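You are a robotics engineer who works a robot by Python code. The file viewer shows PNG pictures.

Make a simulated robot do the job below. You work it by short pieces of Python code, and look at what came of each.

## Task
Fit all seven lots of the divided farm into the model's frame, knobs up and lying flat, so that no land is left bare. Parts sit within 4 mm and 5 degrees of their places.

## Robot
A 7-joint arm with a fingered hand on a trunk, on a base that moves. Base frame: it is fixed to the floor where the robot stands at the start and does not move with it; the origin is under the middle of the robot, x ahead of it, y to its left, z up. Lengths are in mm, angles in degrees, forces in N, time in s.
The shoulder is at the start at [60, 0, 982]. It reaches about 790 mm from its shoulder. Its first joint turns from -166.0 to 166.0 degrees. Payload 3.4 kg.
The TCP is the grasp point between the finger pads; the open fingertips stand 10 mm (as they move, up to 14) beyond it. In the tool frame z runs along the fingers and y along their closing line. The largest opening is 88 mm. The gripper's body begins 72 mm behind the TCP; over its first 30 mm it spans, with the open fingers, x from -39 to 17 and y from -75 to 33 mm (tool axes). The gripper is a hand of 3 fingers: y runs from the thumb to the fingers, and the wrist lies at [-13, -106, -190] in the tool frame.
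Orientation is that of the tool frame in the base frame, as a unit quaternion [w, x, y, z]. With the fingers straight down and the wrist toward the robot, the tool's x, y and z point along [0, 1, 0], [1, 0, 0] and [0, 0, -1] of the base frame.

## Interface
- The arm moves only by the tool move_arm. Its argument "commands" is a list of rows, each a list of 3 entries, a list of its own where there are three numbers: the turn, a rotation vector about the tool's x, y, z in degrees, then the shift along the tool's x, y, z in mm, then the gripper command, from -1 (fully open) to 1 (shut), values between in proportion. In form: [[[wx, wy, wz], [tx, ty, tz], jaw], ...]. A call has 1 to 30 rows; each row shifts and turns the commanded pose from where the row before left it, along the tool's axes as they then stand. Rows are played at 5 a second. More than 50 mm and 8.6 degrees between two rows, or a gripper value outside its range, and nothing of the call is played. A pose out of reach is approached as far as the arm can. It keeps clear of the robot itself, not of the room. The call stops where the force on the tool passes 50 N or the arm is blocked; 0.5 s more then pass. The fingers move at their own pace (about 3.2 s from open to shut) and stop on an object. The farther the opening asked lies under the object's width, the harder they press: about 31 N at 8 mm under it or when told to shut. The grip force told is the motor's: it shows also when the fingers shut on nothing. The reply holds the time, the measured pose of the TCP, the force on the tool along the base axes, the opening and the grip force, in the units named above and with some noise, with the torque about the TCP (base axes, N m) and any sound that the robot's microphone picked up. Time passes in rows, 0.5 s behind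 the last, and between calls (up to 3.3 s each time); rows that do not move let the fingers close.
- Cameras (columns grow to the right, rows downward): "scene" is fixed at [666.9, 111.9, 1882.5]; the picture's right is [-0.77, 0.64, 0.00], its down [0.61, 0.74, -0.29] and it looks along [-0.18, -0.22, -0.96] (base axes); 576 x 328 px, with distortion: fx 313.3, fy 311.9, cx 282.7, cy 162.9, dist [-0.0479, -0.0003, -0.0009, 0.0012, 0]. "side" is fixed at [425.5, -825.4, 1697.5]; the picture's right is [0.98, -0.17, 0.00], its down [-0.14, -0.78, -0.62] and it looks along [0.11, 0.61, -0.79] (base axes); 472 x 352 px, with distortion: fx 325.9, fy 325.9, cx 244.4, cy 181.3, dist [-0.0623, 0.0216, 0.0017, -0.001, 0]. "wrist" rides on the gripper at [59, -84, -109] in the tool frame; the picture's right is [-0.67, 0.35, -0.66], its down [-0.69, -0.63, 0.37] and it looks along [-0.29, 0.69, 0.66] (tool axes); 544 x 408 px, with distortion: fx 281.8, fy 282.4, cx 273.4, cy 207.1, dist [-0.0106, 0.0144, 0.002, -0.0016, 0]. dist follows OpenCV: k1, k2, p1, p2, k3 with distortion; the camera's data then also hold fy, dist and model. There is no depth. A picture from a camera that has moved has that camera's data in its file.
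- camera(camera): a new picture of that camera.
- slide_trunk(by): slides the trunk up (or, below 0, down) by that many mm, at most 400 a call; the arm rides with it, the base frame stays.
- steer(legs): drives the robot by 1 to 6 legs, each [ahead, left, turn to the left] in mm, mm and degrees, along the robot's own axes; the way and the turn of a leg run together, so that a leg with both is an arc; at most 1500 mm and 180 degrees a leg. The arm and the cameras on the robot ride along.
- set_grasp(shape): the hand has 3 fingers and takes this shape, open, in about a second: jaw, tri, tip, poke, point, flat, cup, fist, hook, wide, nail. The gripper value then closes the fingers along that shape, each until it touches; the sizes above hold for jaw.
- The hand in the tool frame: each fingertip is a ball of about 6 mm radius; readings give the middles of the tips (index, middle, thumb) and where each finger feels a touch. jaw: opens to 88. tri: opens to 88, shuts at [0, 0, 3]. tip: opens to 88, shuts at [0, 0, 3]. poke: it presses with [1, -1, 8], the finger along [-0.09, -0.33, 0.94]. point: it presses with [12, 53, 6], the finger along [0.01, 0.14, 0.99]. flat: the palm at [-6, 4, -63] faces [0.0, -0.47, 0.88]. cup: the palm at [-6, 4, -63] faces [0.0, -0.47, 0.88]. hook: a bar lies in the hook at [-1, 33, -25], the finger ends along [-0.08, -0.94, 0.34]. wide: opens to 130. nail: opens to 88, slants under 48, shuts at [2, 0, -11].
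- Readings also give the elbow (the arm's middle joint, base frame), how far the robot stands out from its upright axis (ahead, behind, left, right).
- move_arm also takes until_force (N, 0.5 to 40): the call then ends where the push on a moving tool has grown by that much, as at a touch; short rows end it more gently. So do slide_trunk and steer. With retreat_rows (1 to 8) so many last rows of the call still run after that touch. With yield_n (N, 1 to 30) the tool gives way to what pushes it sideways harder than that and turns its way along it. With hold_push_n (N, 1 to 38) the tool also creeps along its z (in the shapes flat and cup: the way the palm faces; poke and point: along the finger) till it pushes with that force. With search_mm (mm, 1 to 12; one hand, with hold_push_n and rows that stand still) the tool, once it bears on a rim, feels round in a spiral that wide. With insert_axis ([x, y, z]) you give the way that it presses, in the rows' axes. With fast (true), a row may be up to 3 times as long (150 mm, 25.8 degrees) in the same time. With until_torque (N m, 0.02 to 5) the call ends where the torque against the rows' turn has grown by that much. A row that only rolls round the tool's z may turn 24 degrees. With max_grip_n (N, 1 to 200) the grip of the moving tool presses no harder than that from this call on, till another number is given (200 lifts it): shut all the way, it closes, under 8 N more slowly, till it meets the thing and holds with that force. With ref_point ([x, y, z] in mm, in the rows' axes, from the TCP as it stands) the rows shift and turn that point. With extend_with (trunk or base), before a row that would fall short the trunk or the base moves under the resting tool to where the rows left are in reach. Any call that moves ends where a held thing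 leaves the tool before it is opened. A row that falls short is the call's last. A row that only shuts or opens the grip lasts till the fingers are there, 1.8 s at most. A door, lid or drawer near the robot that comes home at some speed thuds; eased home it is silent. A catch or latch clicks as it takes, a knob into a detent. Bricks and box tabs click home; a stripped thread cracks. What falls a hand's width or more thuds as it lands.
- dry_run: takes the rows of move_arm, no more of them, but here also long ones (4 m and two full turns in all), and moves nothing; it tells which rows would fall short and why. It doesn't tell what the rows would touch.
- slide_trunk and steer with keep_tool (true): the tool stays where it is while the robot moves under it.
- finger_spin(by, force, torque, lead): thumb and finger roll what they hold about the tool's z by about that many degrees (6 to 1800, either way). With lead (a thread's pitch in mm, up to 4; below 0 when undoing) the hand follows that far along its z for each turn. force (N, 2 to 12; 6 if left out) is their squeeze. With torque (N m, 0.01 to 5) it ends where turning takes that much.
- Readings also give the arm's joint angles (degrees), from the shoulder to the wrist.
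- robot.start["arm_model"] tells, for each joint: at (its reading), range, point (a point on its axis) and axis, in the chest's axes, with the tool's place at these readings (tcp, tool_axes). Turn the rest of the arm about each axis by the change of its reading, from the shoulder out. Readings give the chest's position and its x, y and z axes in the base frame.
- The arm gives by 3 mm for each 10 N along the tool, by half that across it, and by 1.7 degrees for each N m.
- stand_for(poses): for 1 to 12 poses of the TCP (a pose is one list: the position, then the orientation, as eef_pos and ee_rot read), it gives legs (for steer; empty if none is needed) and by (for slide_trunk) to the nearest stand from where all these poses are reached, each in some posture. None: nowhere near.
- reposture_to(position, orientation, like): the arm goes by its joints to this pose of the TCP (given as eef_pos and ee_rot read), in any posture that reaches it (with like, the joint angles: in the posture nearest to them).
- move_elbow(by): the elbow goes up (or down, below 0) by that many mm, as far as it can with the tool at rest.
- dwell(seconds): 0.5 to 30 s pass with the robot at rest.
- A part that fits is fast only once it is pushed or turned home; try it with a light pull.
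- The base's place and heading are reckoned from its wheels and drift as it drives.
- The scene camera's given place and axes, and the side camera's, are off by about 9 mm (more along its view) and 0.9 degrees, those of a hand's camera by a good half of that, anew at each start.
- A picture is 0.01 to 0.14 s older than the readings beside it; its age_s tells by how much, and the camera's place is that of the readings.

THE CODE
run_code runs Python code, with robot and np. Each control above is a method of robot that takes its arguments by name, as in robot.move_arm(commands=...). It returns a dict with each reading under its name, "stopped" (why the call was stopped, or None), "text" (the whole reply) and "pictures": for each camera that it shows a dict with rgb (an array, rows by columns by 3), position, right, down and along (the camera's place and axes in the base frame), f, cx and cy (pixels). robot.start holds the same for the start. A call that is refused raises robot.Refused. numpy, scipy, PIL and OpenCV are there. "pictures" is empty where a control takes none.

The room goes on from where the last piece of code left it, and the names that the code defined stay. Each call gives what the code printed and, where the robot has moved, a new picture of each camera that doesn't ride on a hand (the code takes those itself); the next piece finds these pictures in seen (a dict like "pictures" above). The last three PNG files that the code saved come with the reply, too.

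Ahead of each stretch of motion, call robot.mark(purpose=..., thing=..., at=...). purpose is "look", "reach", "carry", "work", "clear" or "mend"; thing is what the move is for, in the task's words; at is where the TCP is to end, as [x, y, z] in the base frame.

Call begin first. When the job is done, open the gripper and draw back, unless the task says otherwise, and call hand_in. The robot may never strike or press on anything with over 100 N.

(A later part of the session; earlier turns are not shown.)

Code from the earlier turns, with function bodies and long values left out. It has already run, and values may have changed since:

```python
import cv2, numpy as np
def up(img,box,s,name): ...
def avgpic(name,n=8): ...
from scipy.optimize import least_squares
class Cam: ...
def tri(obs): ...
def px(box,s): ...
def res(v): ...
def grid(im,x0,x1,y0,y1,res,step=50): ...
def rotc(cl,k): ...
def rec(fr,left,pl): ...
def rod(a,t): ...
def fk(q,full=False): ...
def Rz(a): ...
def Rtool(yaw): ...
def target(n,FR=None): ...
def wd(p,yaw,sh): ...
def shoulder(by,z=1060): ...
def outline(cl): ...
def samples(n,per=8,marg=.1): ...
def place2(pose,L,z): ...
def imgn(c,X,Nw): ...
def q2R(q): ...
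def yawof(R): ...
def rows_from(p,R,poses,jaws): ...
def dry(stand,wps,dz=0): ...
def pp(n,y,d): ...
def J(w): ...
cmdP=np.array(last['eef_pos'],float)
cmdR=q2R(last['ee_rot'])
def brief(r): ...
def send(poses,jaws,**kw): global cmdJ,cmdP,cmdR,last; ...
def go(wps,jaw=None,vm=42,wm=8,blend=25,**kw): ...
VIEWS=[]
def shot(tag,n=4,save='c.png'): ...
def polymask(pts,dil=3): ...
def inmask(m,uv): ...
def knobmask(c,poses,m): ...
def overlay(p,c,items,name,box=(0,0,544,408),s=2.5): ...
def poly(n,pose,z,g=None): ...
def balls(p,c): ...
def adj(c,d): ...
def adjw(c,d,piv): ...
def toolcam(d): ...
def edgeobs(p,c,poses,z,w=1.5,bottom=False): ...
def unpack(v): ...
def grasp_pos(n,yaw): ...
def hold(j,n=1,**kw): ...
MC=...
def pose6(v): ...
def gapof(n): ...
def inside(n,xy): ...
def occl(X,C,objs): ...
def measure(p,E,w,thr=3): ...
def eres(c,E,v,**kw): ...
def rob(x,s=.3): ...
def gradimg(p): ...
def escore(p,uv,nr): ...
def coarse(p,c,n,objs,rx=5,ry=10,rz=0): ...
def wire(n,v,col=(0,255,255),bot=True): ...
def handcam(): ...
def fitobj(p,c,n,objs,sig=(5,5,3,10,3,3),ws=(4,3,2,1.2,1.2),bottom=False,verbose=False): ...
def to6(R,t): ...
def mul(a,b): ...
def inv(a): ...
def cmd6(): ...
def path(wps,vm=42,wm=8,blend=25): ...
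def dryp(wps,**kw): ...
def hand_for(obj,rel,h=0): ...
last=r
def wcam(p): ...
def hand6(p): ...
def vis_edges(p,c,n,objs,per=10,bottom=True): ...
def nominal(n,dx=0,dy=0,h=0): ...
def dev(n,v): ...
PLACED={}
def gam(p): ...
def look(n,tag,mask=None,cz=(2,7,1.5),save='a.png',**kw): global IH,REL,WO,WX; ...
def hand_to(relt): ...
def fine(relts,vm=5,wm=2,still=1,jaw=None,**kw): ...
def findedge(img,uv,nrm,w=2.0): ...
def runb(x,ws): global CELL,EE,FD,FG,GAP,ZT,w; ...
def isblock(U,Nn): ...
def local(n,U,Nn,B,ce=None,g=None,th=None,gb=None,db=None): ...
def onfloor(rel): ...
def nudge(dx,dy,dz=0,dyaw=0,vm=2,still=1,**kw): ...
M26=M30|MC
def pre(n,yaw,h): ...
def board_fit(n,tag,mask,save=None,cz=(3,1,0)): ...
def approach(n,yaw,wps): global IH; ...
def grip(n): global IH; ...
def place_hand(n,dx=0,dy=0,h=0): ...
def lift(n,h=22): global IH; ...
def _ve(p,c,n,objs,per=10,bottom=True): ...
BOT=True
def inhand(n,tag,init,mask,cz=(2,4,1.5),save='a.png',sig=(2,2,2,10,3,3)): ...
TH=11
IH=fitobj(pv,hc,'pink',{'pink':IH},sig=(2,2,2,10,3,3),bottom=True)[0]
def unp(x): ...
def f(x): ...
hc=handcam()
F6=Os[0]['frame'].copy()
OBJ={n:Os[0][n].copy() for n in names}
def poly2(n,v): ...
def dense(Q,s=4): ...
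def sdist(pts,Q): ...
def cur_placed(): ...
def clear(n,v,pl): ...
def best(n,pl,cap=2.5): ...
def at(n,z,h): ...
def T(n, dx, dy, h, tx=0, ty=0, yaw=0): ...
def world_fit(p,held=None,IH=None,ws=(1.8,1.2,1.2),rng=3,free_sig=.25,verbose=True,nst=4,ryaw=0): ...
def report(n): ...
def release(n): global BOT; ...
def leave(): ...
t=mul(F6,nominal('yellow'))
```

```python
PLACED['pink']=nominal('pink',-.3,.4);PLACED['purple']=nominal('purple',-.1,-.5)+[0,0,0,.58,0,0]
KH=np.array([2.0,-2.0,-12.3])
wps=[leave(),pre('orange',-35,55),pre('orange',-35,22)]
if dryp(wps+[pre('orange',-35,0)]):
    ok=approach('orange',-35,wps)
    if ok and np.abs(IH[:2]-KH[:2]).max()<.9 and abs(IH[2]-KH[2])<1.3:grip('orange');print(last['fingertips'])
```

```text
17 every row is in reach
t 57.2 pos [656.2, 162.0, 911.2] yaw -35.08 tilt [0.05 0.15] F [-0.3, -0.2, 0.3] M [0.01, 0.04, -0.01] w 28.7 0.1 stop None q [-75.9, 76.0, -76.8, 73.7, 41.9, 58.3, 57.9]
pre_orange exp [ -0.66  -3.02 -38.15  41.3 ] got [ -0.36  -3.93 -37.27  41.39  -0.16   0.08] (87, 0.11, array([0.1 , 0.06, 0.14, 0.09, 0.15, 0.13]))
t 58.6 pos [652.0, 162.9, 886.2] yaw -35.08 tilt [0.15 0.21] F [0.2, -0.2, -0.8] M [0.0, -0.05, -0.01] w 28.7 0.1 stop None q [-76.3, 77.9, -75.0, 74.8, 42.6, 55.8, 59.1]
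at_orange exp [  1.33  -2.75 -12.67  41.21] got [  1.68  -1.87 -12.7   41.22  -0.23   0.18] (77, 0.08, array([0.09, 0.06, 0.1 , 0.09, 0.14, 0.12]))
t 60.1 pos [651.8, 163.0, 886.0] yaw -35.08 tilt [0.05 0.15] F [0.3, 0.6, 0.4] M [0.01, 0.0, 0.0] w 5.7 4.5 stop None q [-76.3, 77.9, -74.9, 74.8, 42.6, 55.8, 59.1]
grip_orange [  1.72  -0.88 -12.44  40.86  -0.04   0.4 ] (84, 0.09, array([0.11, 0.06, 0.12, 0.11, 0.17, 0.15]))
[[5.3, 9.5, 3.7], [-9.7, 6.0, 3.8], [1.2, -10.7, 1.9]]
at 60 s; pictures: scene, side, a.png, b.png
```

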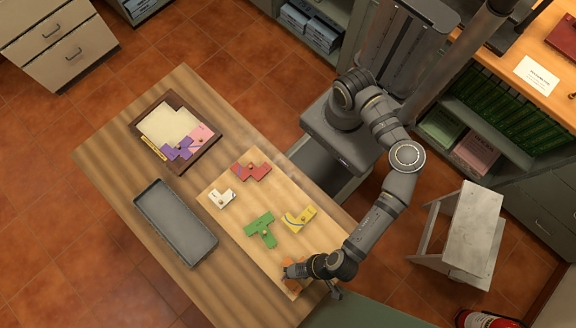

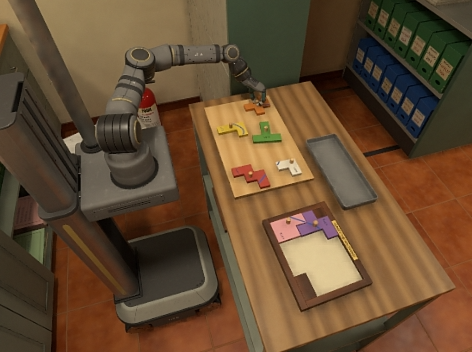

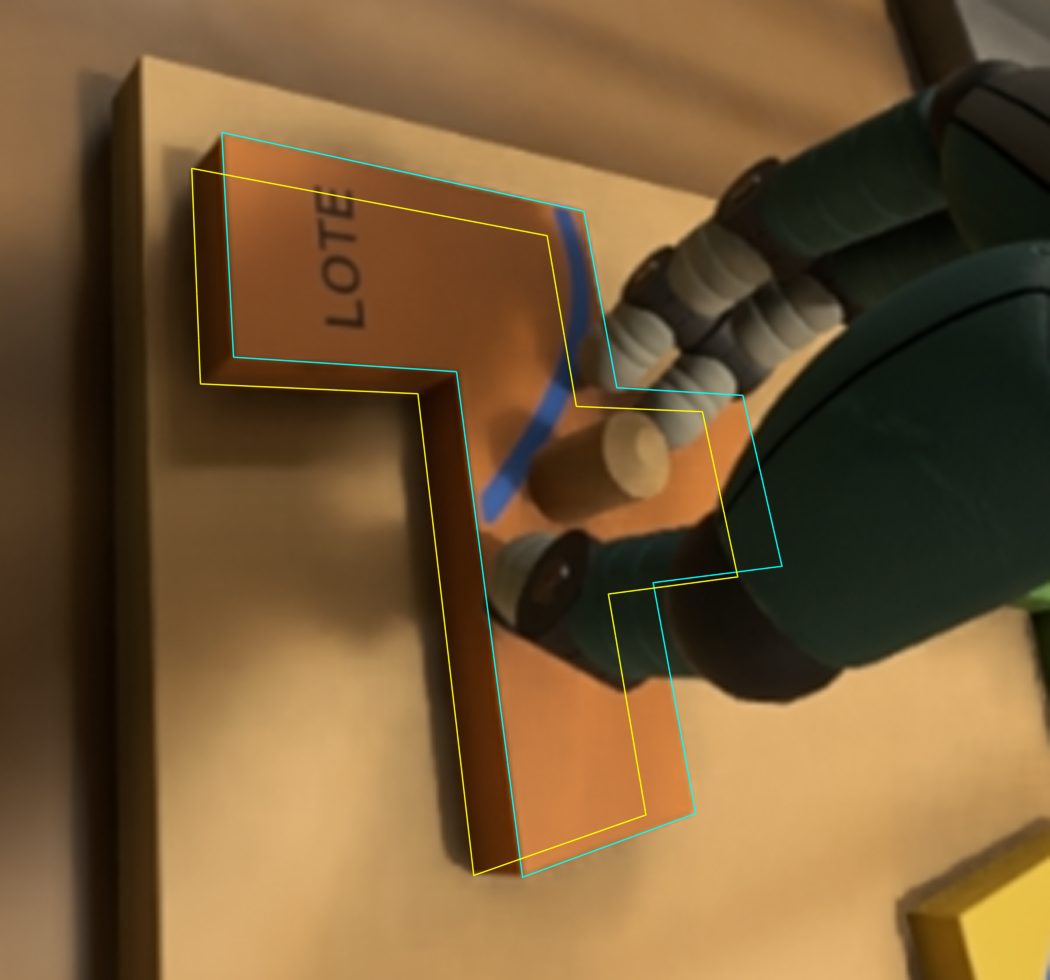

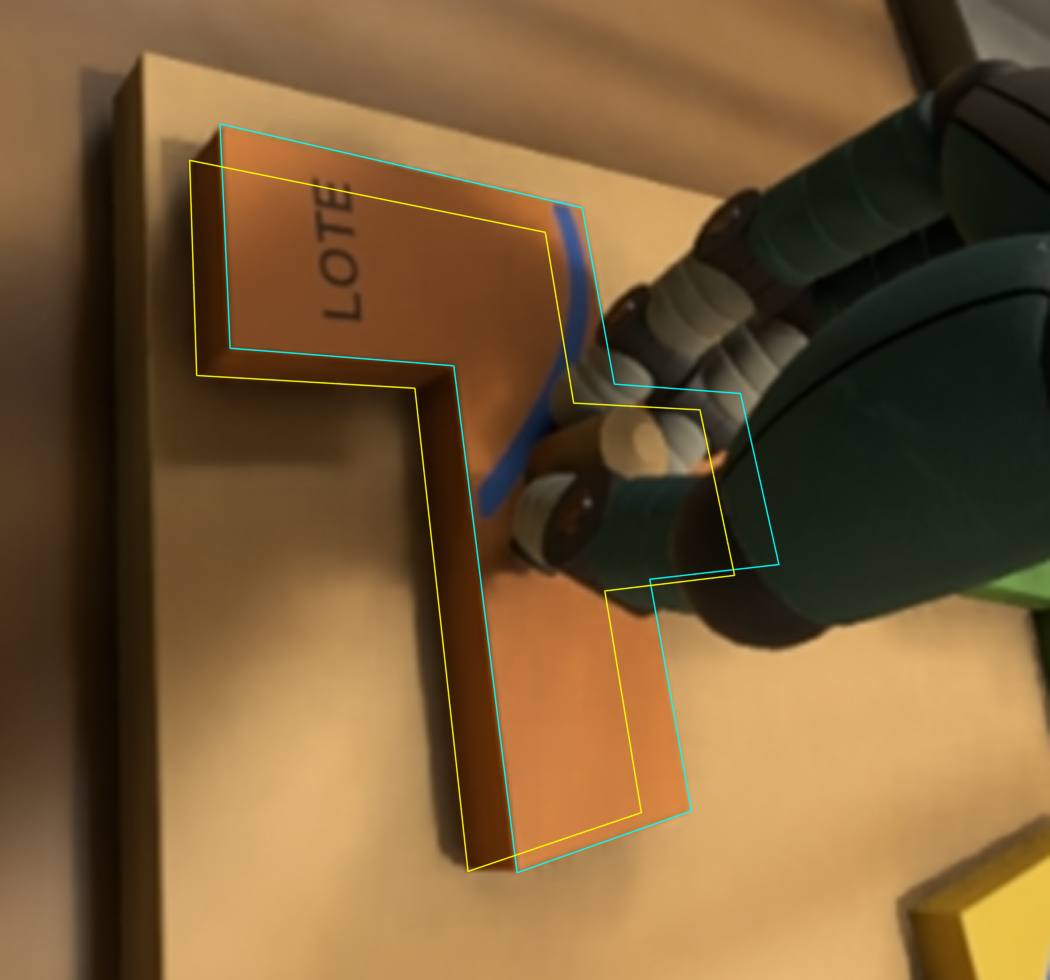

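```python
r=lift('orange',48);print(r['fingertips'])
```

```text
t 62.0 pos [652.3, 163.2, 935.1] yaw -35.08 tilt [0.05 0.15] F [-0.1, 0.7, 0.0] M [-0.02, 0.02, -0.01] w 3.5 3.4 stop None q [-77.0, 74.3, -79.1, 74.1, 41.8, 60.6, 56.6]
lift_orange [  1.64  -1.26 -12.81  39.54  -1.08   1.23] (123, 0.12, array([0.06, 0.05, 0.09, 0.09, 0.16, 0.14]))
[[5.1, 9.6, 3.7], [-9.7, 6.0, 3.8], [-0.3, -10.8, 2.7]]
at 62 s; pictures: scene, side, a.png
```

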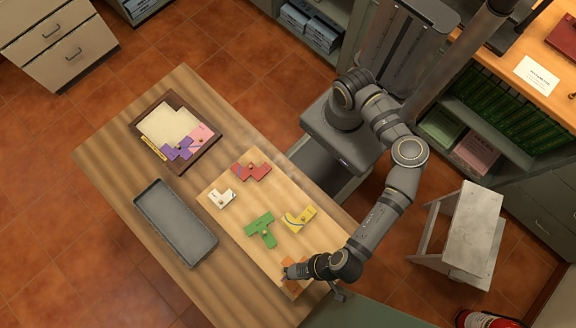

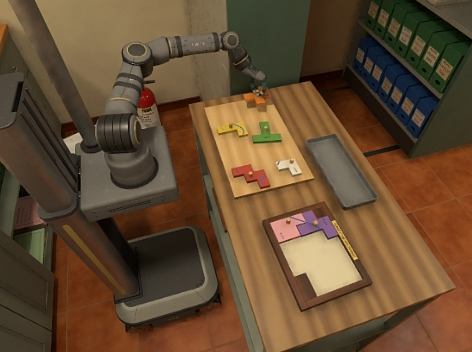

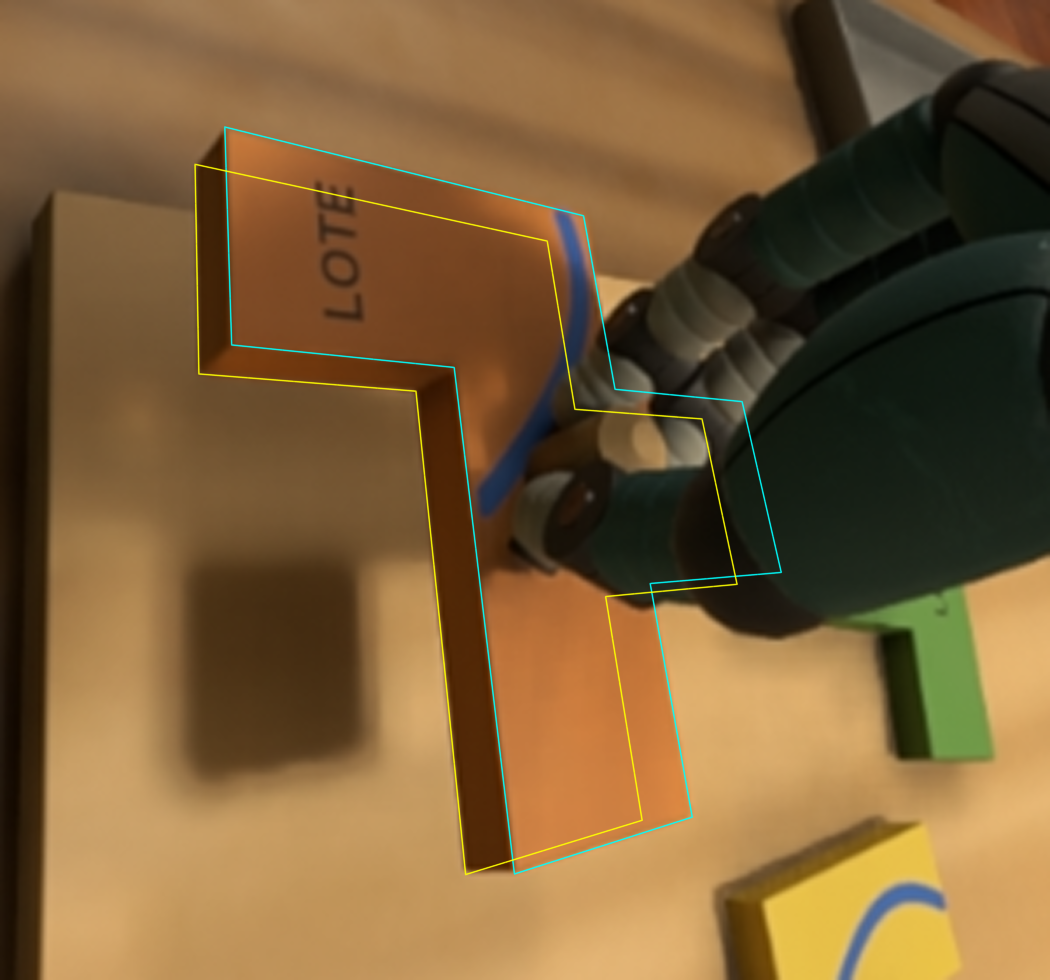

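```python
b0=np.array(last['robot x, y, heading'])
r=robot.steer(legs=[[2,-155,0]]);last=r;brief(r);b1=np.array(r['robot x, y, heading']);print(b0,b1,r['fingertips'],r.get('touch'))
Q=Rz(b1[2]-b0[2]);cmdP=Q@(cmdP-[b0[0],b0[1],0])+[b1[0],b1[1],0];cmdR=Q@cmdR;print(cmd6())
IH=inhand('orange','ride',IH,MC,(2,6,1.5))
def place_T(n,*a):return mul(mul(F6,T(n,*a)),inv(IH))
H=place_T('orange',-4,-4,17);c6=cmd6();print(H.round(1))
wps=[(640,-240,940,12),np.r_[H[:2],935,H[3:]],H];dryp(wps,vm=32,wm=7,blend=20)
```

```text
t 63.6 pos [671.8, 10.3, 934.1] yaw -34.97 tilt [0.15 0.21] F [0.5, -1.1, -0.3] M [-0.02, -0.01, 0.02] w 4.8 3.3 stop None q [-76.9, 74.4, -79.1, 74.0, 41.8, 60.6, 56.6]
[ 137.6 -137.     6.5] [ 161.7 -292.     6.6] [[5.1, 9.6, 3.7], [-9.7, 6.0, 3.5], [0.7, -10.5, 2.1]] [[3.3, 5.7, 2.7], [-5.6, 4.3, 4.0], [0.2, -5.4, 3.3]]
[673.36433128   7.97212889 931.50678028 -34.9          0.           0.        ]
ride [  1.35  -1.35 -12.61  41.09  -0.94   2.98] (124, 0.15, array([0.07, 0.05, 0.09, 0.1 , 0.16, 0.14]))
[ 712.4 -471.2  901.3   57.8    3.    -0.8]
19 every row is in reach
at 64 s; pictures: scene, side, a.png
```

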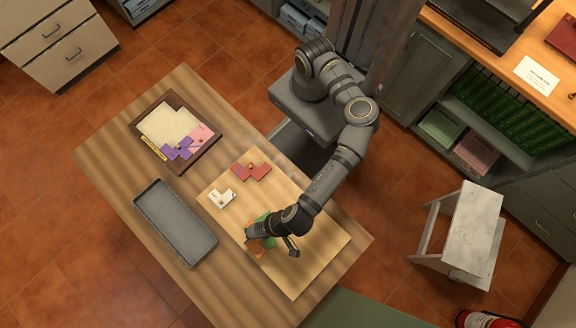

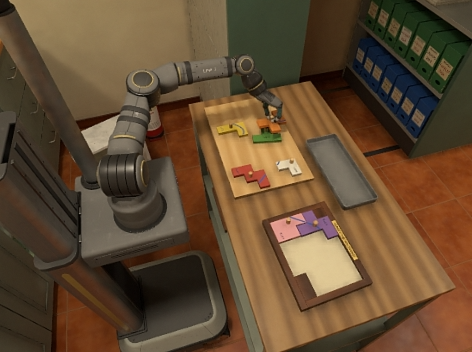

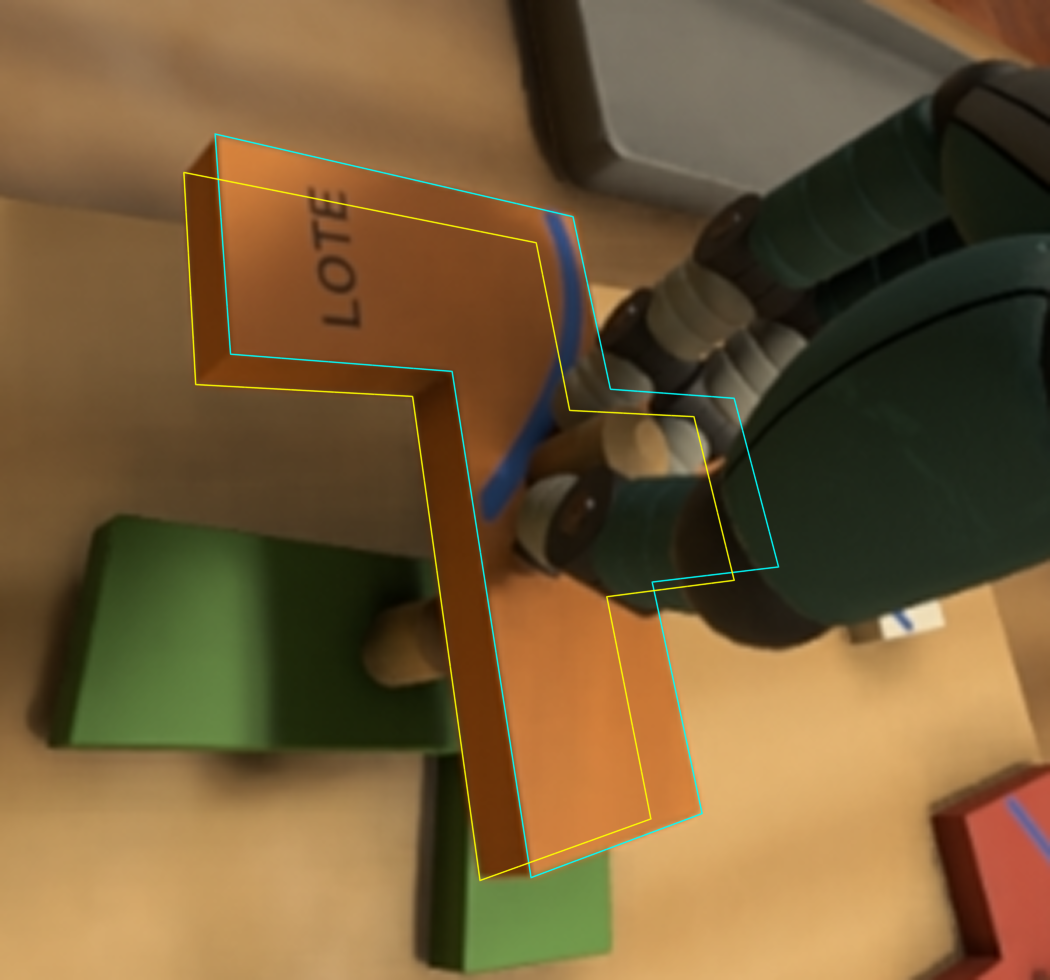

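```python
cmdP=np.array(last['eef_pos'],float)
def carry(wps):
    ps=path(wps,32,7,20);ps+=[ps[-1]];r=send(ps,[1]*len(ps));print('meas-cmd',(np.array(r['eef_pos'])-cmdP).round(1));return not r['stopped']
if carry(wps):
    look('orange','hover',rng=4.5,ryaw=.3);report('orange')
```

```text
t 68.0 pos [710.1, -473.0, 899.7] yaw 57.45 tilt [0.99 3.41] F [-0.5, -0.6, -0.2] M [0.0, -0.03, 0.01] w 3.7 3.6 stop None q [28.2, 59.9, -23.3, 59.1, 62.4, 78.6, -113.9]
meas-cmd [-2.3 -1.8 -1.6]
hover [  1.47  -0.81 -12.64  41.42  -1.32   1.69] (126, 0.11, array([0.06, 0.05, 0.09, 0.09, 0.16, 0.13]))
 world corr [ 0.66 -0.26 -0.98  0.06 -0.06 -0.02] sd [0.36 0.21 0.3  0.12] {'frame': (26, 0.13), 'purple': (63, 0.07), 'pink': (70, 0.06)} [ 0.44 -0.04  0.07 -0.29  0.03  0.06] [657, 657, 749, 657]
 off nominal [-5.75 -7.1  14.8   0.08  0.98 -1.21]
 underside [-5.52 -6.91 14.81  0.08  0.98 -1.21] clearance {'frame': 6.6, 'purple': 6.88}
at 68 s; pictures: scene, side, a.png
```

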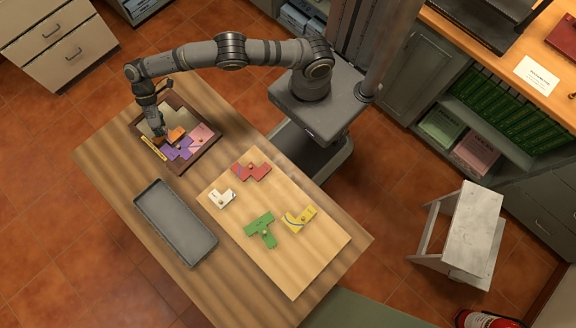

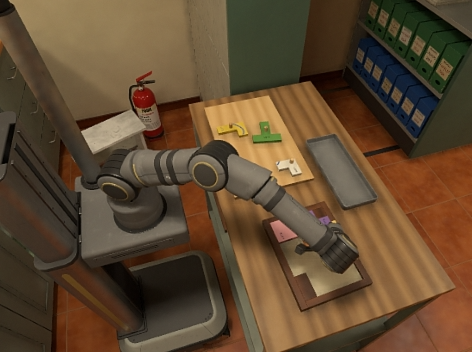

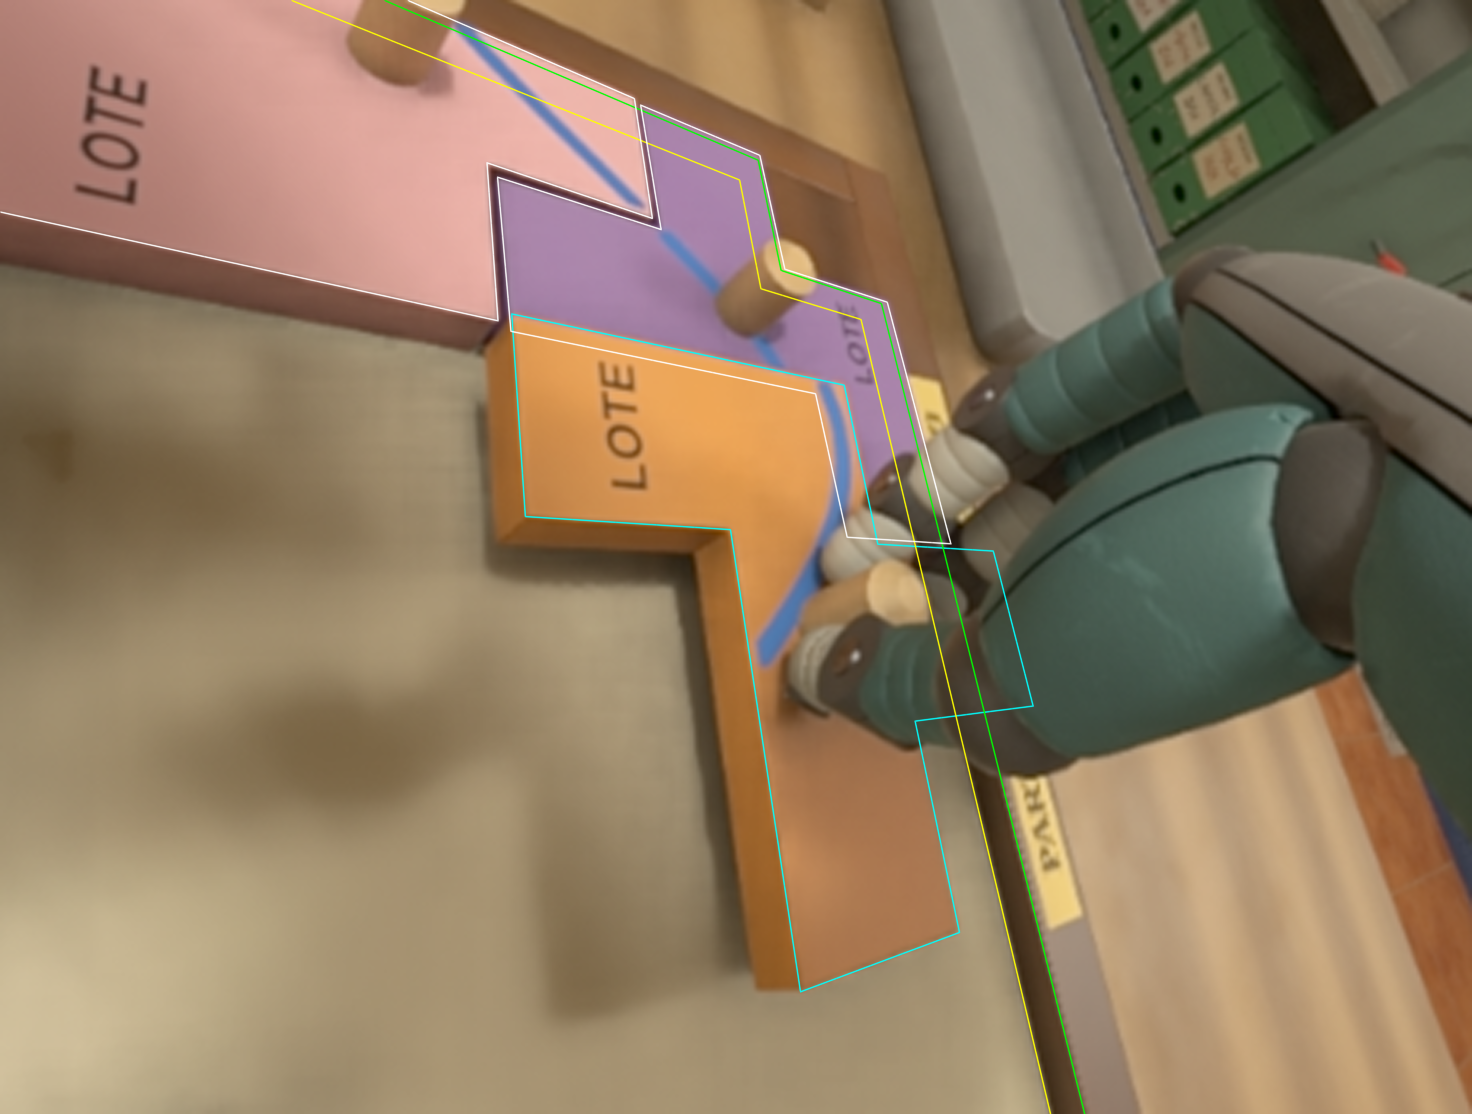

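```python
PLACED.update(cur_placed())
r=fine([T('orange',-4,-4,3),T('orange',-.3,1.8,1.0)],vm=5,wm=2.5,still=1)
look('orange','down',free_sig=.7);report('orange');print({k:dev(k,v).round(2) for k,v in cur_placed().items()})
```

```text
t 70.2 pos [715.4, -462.7, 886.1] yaw 57.46 tilt [0.03 2.14] F [-1.0, -3.0, 1.0] M [-0.03, 0.0, -0.05] w 4.0 5.1 stop None q [26.3, 60.6, -23.2, 59.7, 61.8, 76.1, -113.3]
   cmd [ 716.59 -461.34  887.56   57.7     1.87    0.25] cam-cmd [-1.2 -1.4 -1.5] None
down [  0.89  -1.09 -12.56  41.29  -0.87   1.9 ] (126, 0.14, array([0.08, 0.05, 0.1 , 0.09, 0.16, 0.14]))
 world corr [ 0.49  0.76  0.07 -0.05  0.   -0.11] sd [0.5  0.39 0.29 0.15] {'frame': (20, 0.07), 'purple': (66, 0.07), 'pink': (65, 0.07)} [ 0.47  0.52 -0.28  0.02 -0.35  0.09] [715, 715, 715, 715]
 off nominal [ 0.63  0.75  1.49 -0.02 -0.11  0.31]
 underside [ 0.57  0.73  1.49 -0.02 -0.11  0.31] clearance {'frame': 0.52, 'purple': -0.07, 'pink': 2.08}
{'purple': array([ 0.81, -0.02,  0.  ,  0.37,  0.  ,  0.  ]), 'pink': array([-0.56,  0.08,  0.  ,  0.15, -0.  ,  0.  ])}
at 70 s; pictures: scene, side, a.png
```

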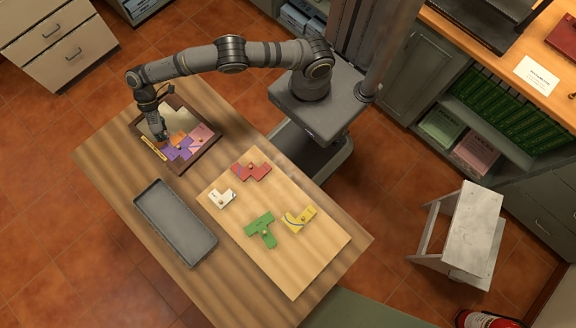

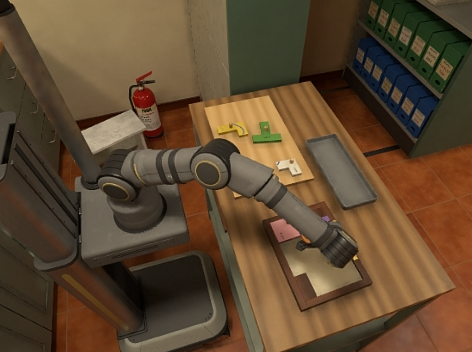

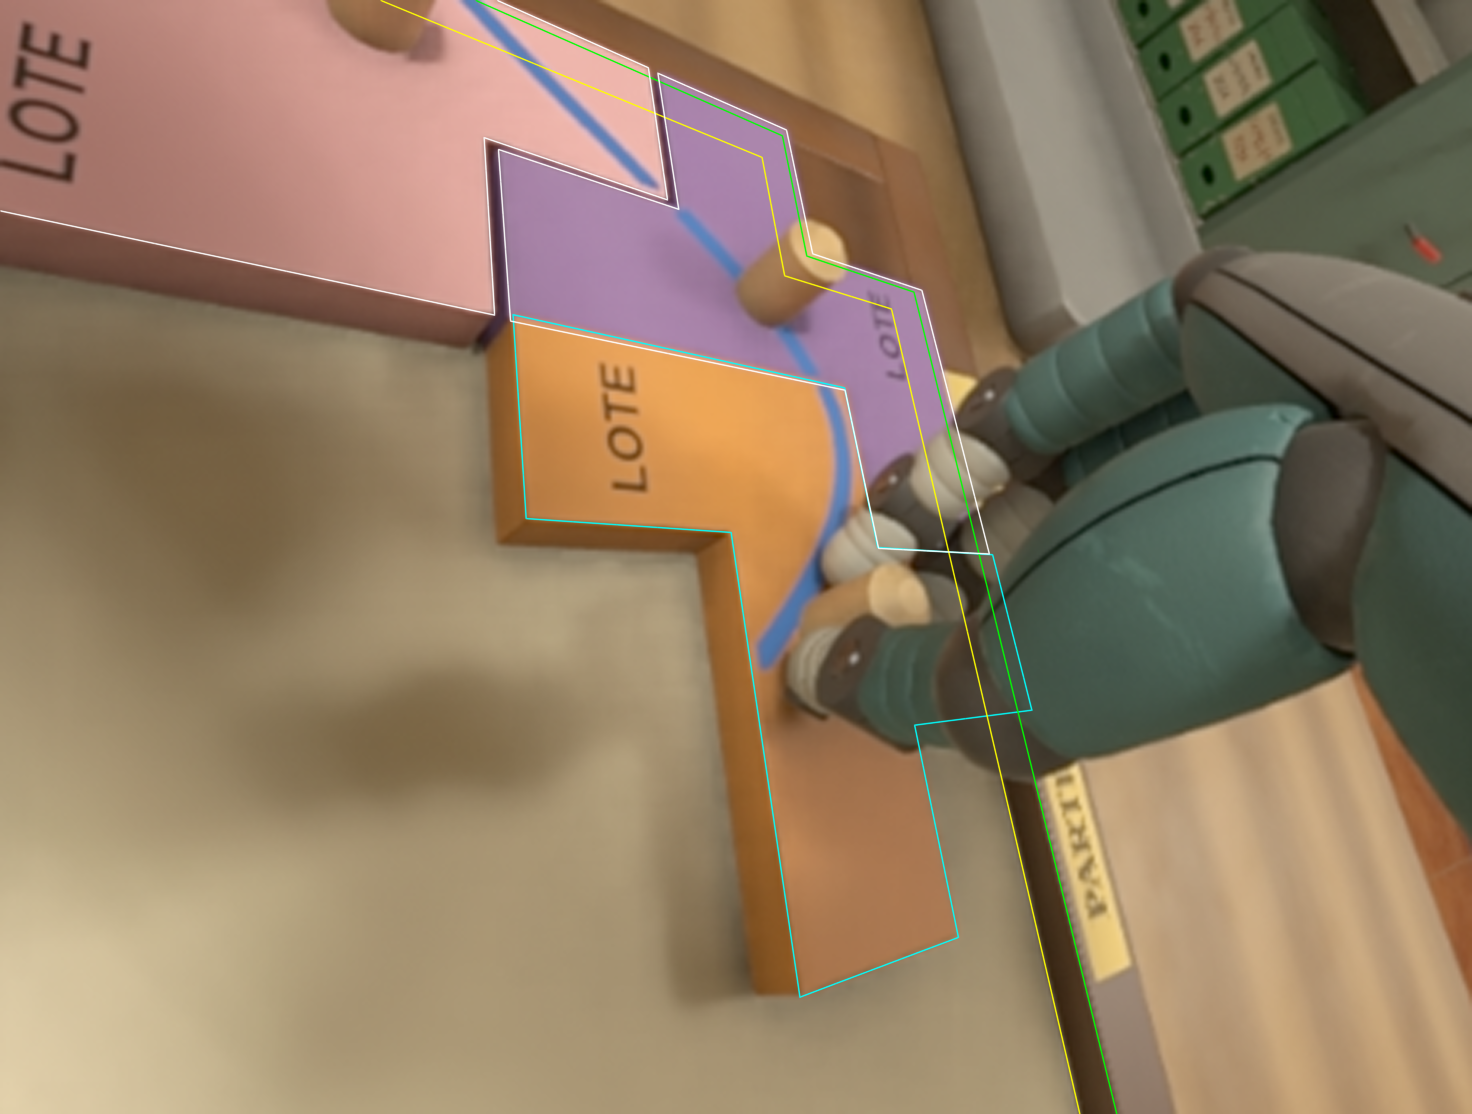

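```python
PLACED.update(cur_placed())
r=nudge(-.9,-.3,-1.7,still=0)
release('orange')
t=mul(F6,nominal('green'));print(t)
for y in (-50,-55,-60,-65):
    wps=[leave(),pre('green',y,55),pre('green',y,22)];yp=y+t[3]-OBJ['green'][3]
    print(y,yp);dryp(wps+[pre('green',y,0),pre('green',y,55),(t[0],t[1],940,yp),(t[0],t[1],895,yp,8,2),(t[0],t[1],885,yp)])
```

```text
t 71.1 pos [714.1, -462.9, 885.8] yaw 57.46 tilt [0.11 2.  ] F [0.0, -1.9, 0.4] M [-0.02, 0.01, 0.02] w 4.6 4.8 stop None q [25.2, 61.0, -25.4, 59.9, 63.7, 76.7, -113.8]
   meas-cmd [-1.6 -1.1 -0.1] None
t 72.6 pos [715.3, -462.2, 884.7] yaw 57.57 tilt [0.1 2. ] F [-0.7, -0.2, -0.1] M [-0.02, 0.02, -0.02] w 28.1 0.1 stop None q [25.1, 60.9, -25.4, 60.2, 63.8, 76.8, -113.9]
released [  0.21  -2.7  -12.16  41.22  -1.31   2.03] (77, 0.11, array([0.08, 0.06, 0.1 , 0.1 , 0.18, 0.14]))
 world corr [ 0.73  0.84  1.01 -0.05 -0.03 -0.13] sd [0.32 0.19 0.25 0.11] {'frame': (16, 0.03), 'purple': (82, 0.07), 'pink': (65, 0.07)} [-0.03 -0.03 -0.07  0.    0.06 -0.02] [766, 766, 771, 766]
 off nominal [ 0.71  0.85  0.25 -0.09 -0.45  0.08]
 world corr [ 0.51  0.87  1.17 -0.06 -0.04 -0.06] sd [0.31 0.29 0.13 0.13] {'frame': (16, 0.06), 'purple': (82, 0.08), 'pink': (65, 0.08), 'orange': (76, 0.16)} [ 0.08  0.04 -0.1   0.11  0.13  0.01  0.03  0.04  0.17] [1069, 1072, 1073, 1073]
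purple [ 0.89  0.01  0.    0.27  0.   -0.  ]
pink [-0.45  0.2   0.    0.16  0.   -0.  ]
orange [ 0.96  0.95  0.    0.08  0.   -0.  ]
[ 728.2563429  -532.532812    871.80122082   98.89671714    0.            0.        ]
-50 54.0284939764081
17 would fall short: row 16 (row 16: the arm is stretched; short by 7.0 mm and 1.0 degrees; another posture of the arm reaches the last pose; with extend_with the robot looks for a place from which the rows are in reach)
-55 49.0284939764081
17 every row is in reach
-60 44.0284939764081
18 every row is in reach
-65 39.0284939764081
18 every row is in reach
at 73 s; pictures: scene, side, a.png
```

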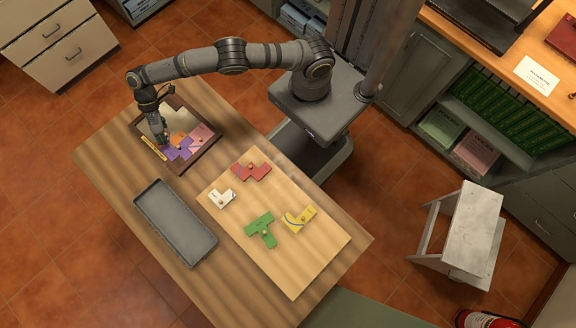

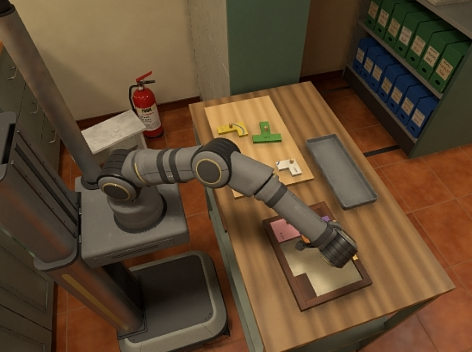

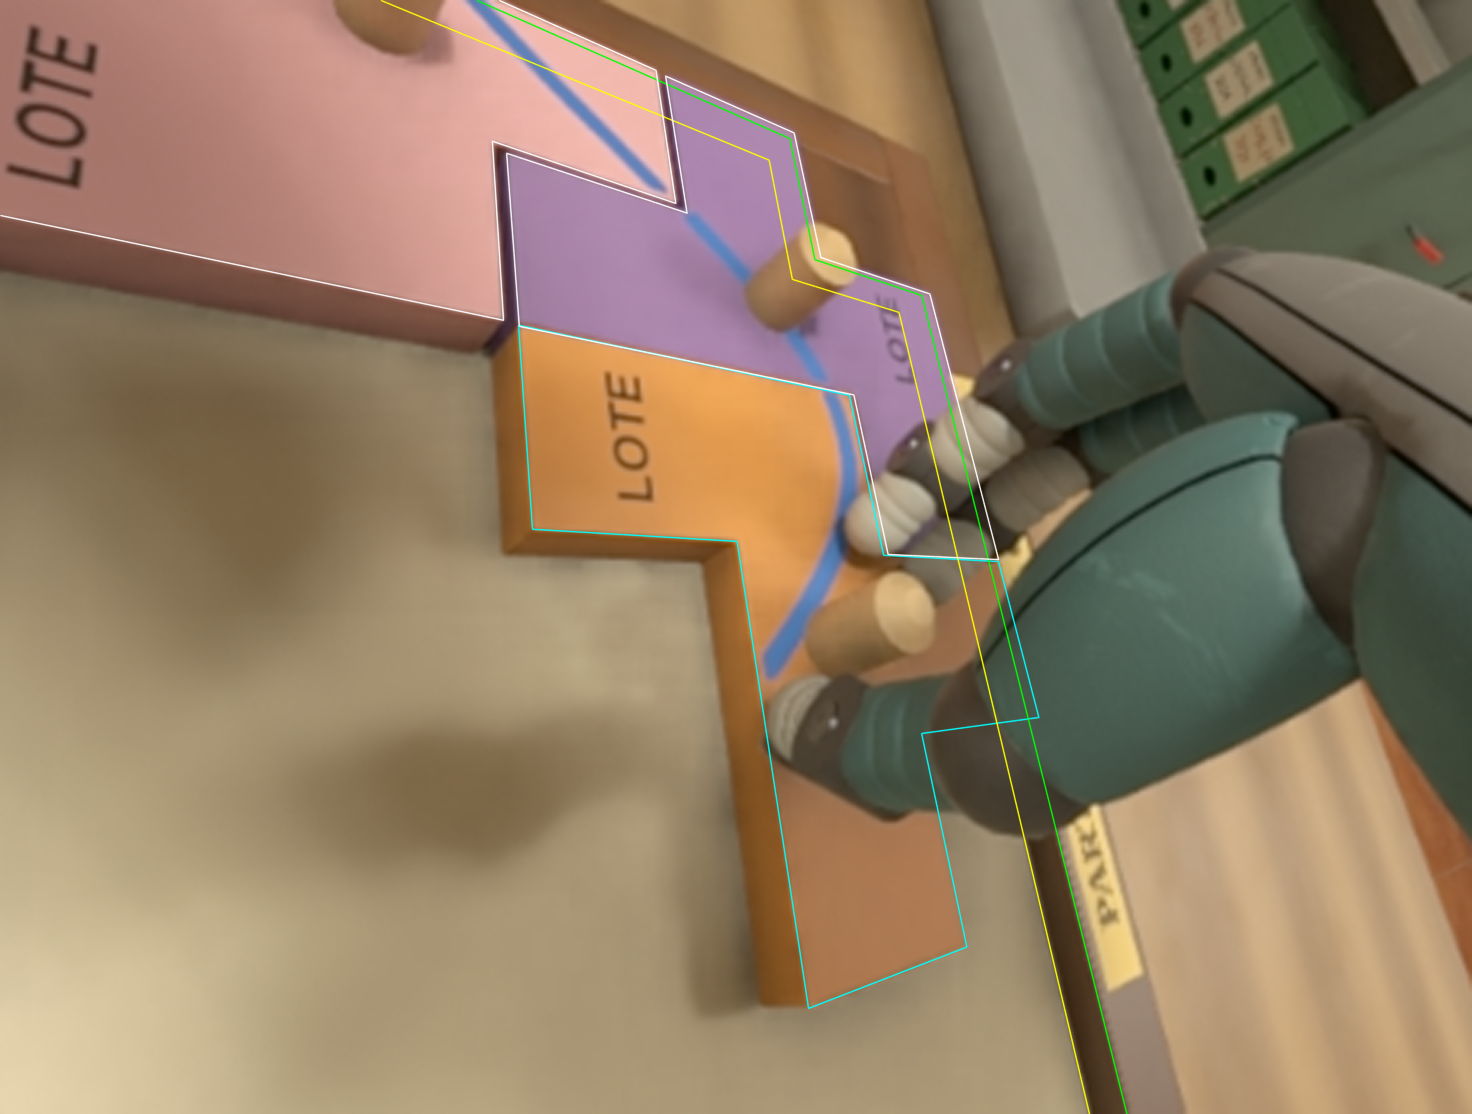

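```python
PLACED.update(purple=nominal('purple',.85,0)+[0,0,0,.3,0,0],pink=nominal('pink',-.5,.15)+[0,0,0,.15,0,0])
KH=np.array([2.0,-2.1,-12.3])
wps=[leave(),pre('green',-62,55),pre('green',-62,22)]
if dryp(wps+[pre('green',-62,0)],blend=30):
    ok=approach('green',-62,wps)
    if ok and np.abs(IH[:2]-KH[:2]).max()<.9 and abs(IH[2]-KH[2])<1.3:grip('green');print(last['fingertips'])
```

```text
19 every row is in reach
t 77.8 pos [655.4, 13.0, 908.5] yaw -62.34 tilt [-0.19  0.31] F [-0.6, -0.1, -1.0] M [0.02, -0.04, -0.02] w 29.3 0.0 stop None q [-68.7, 81.4, -78.9, 55.6, 39.9, 82.7, 87.1]
pre_green exp [  1.67  -4.4  -35.46  57.06] got [  2.59  -3.96 -33.81  57.25   0.11  -0.23] (75, 0.12, array([0.11, 0.09, 0.19, 0.07, 0.14, 0.14]))
t 78.9 pos [654.0, 11.4, 886.6] yaw -62.34 tilt [-0.19  0.31] F [-0.2, 0.3, 0.8] M [-0.01, 0.0, 0.04] w 29.3 0.0 stop None q [-69.5, 84.3, -79.8, 57.2, 42.9, 81.0, 87.0]
at_green exp [  0.64  -1.05 -13.86  57.04] got [  0.48  -1.61 -12.97  57.08   0.03  -0.25] (67, 0.11, array([0.1 , 0.07, 0.15, 0.07, 0.13, 0.12]))
at 79 s; pictures: scene, side, a.png
```

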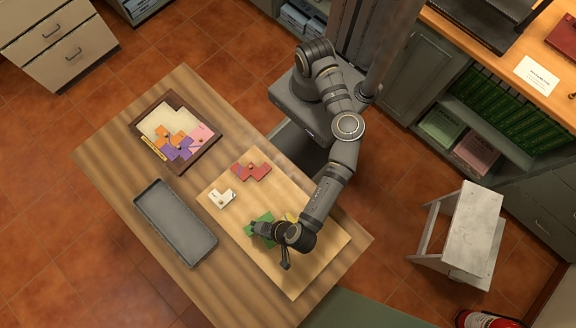

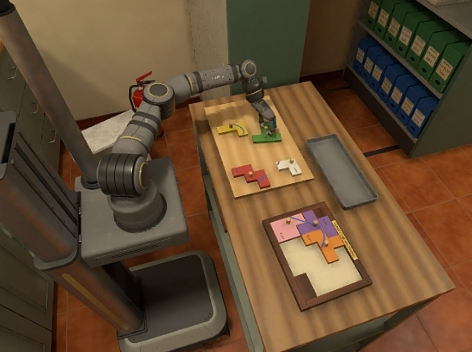

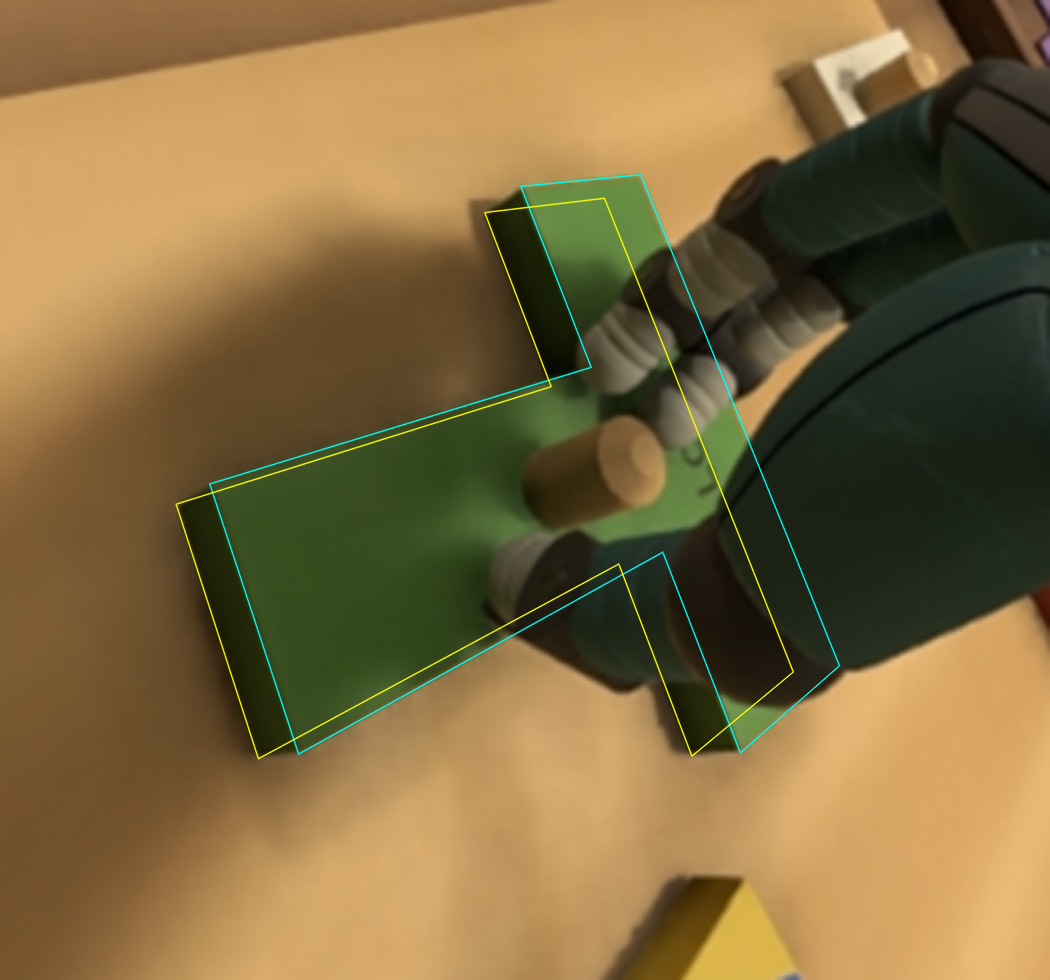

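```python
def grip(n):
    global IH
    d=IH[:3]-KH;g=cmdP+pose6(cmd6())[0]@(d*[.9,.9,.6])
    r=send([(g,cmdR.copy())]*2,[J(22),1],max_grip_n=5);IH=inhand(n,'grip_'+n,np.r_[KH,IH[3:]],MC,(2,6,0),save='b.png');print(r['fingertips'],r.get('touch'))
    return -3.4<IH[1]<-.2
if grip('green'):
    r=lift('green',40);print(r['fingertips'])
```

```text
t 81.1 pos [653.4, 12.5, 886.7] yaw -62.34 tilt [-0.19  0.31] F [-0.7, -0.8, 0.7] M [-0.03, -0.01, -0.02] w 5.1 3.2 stop None q [-69.4, 84.4, -79.7, 56.7, 42.8, 81.2, 87.3]
grip_green [  2.55  -1.18 -11.87  56.63   0.14  -0.15] (85, 0.14, array([0.11, 0.08, 0.16, 0.06, 0.12, 0.13]))
[[4.9, 10.2, 3.3], [-10.7, 6.9, 4.3], [-0.2, -10.0, 3.0]] [[3.0, 5.4, 2.8], [-5.3, 5.2, 3.5], [-0.2, -5.8, 2.8]]
t 82.8 pos [652.6, 12.0, 926.6] yaw -62.34 tilt [-0.19  0.31] F [0.0, -0.2, -0.1] M [0.0, 0.0, 0.01] w 6.9 4.4 stop None q [-69.2, 80.3, -81.1, 56.1, 40.5, 84.3, 85.5]
lift_green [  2.21  -0.74 -11.92  57.23   1.59   0.72] (114, 0.11, array([0.08, 0.06, 0.14, 0.05, 0.11, 0.11]))
[[4.9, 10.2, 3.3], [-9.1, 6.5, 3.5], [0.3, -10.1, 2.3]]
at 83 s; pictures: scene, side, b.png, a.png
```

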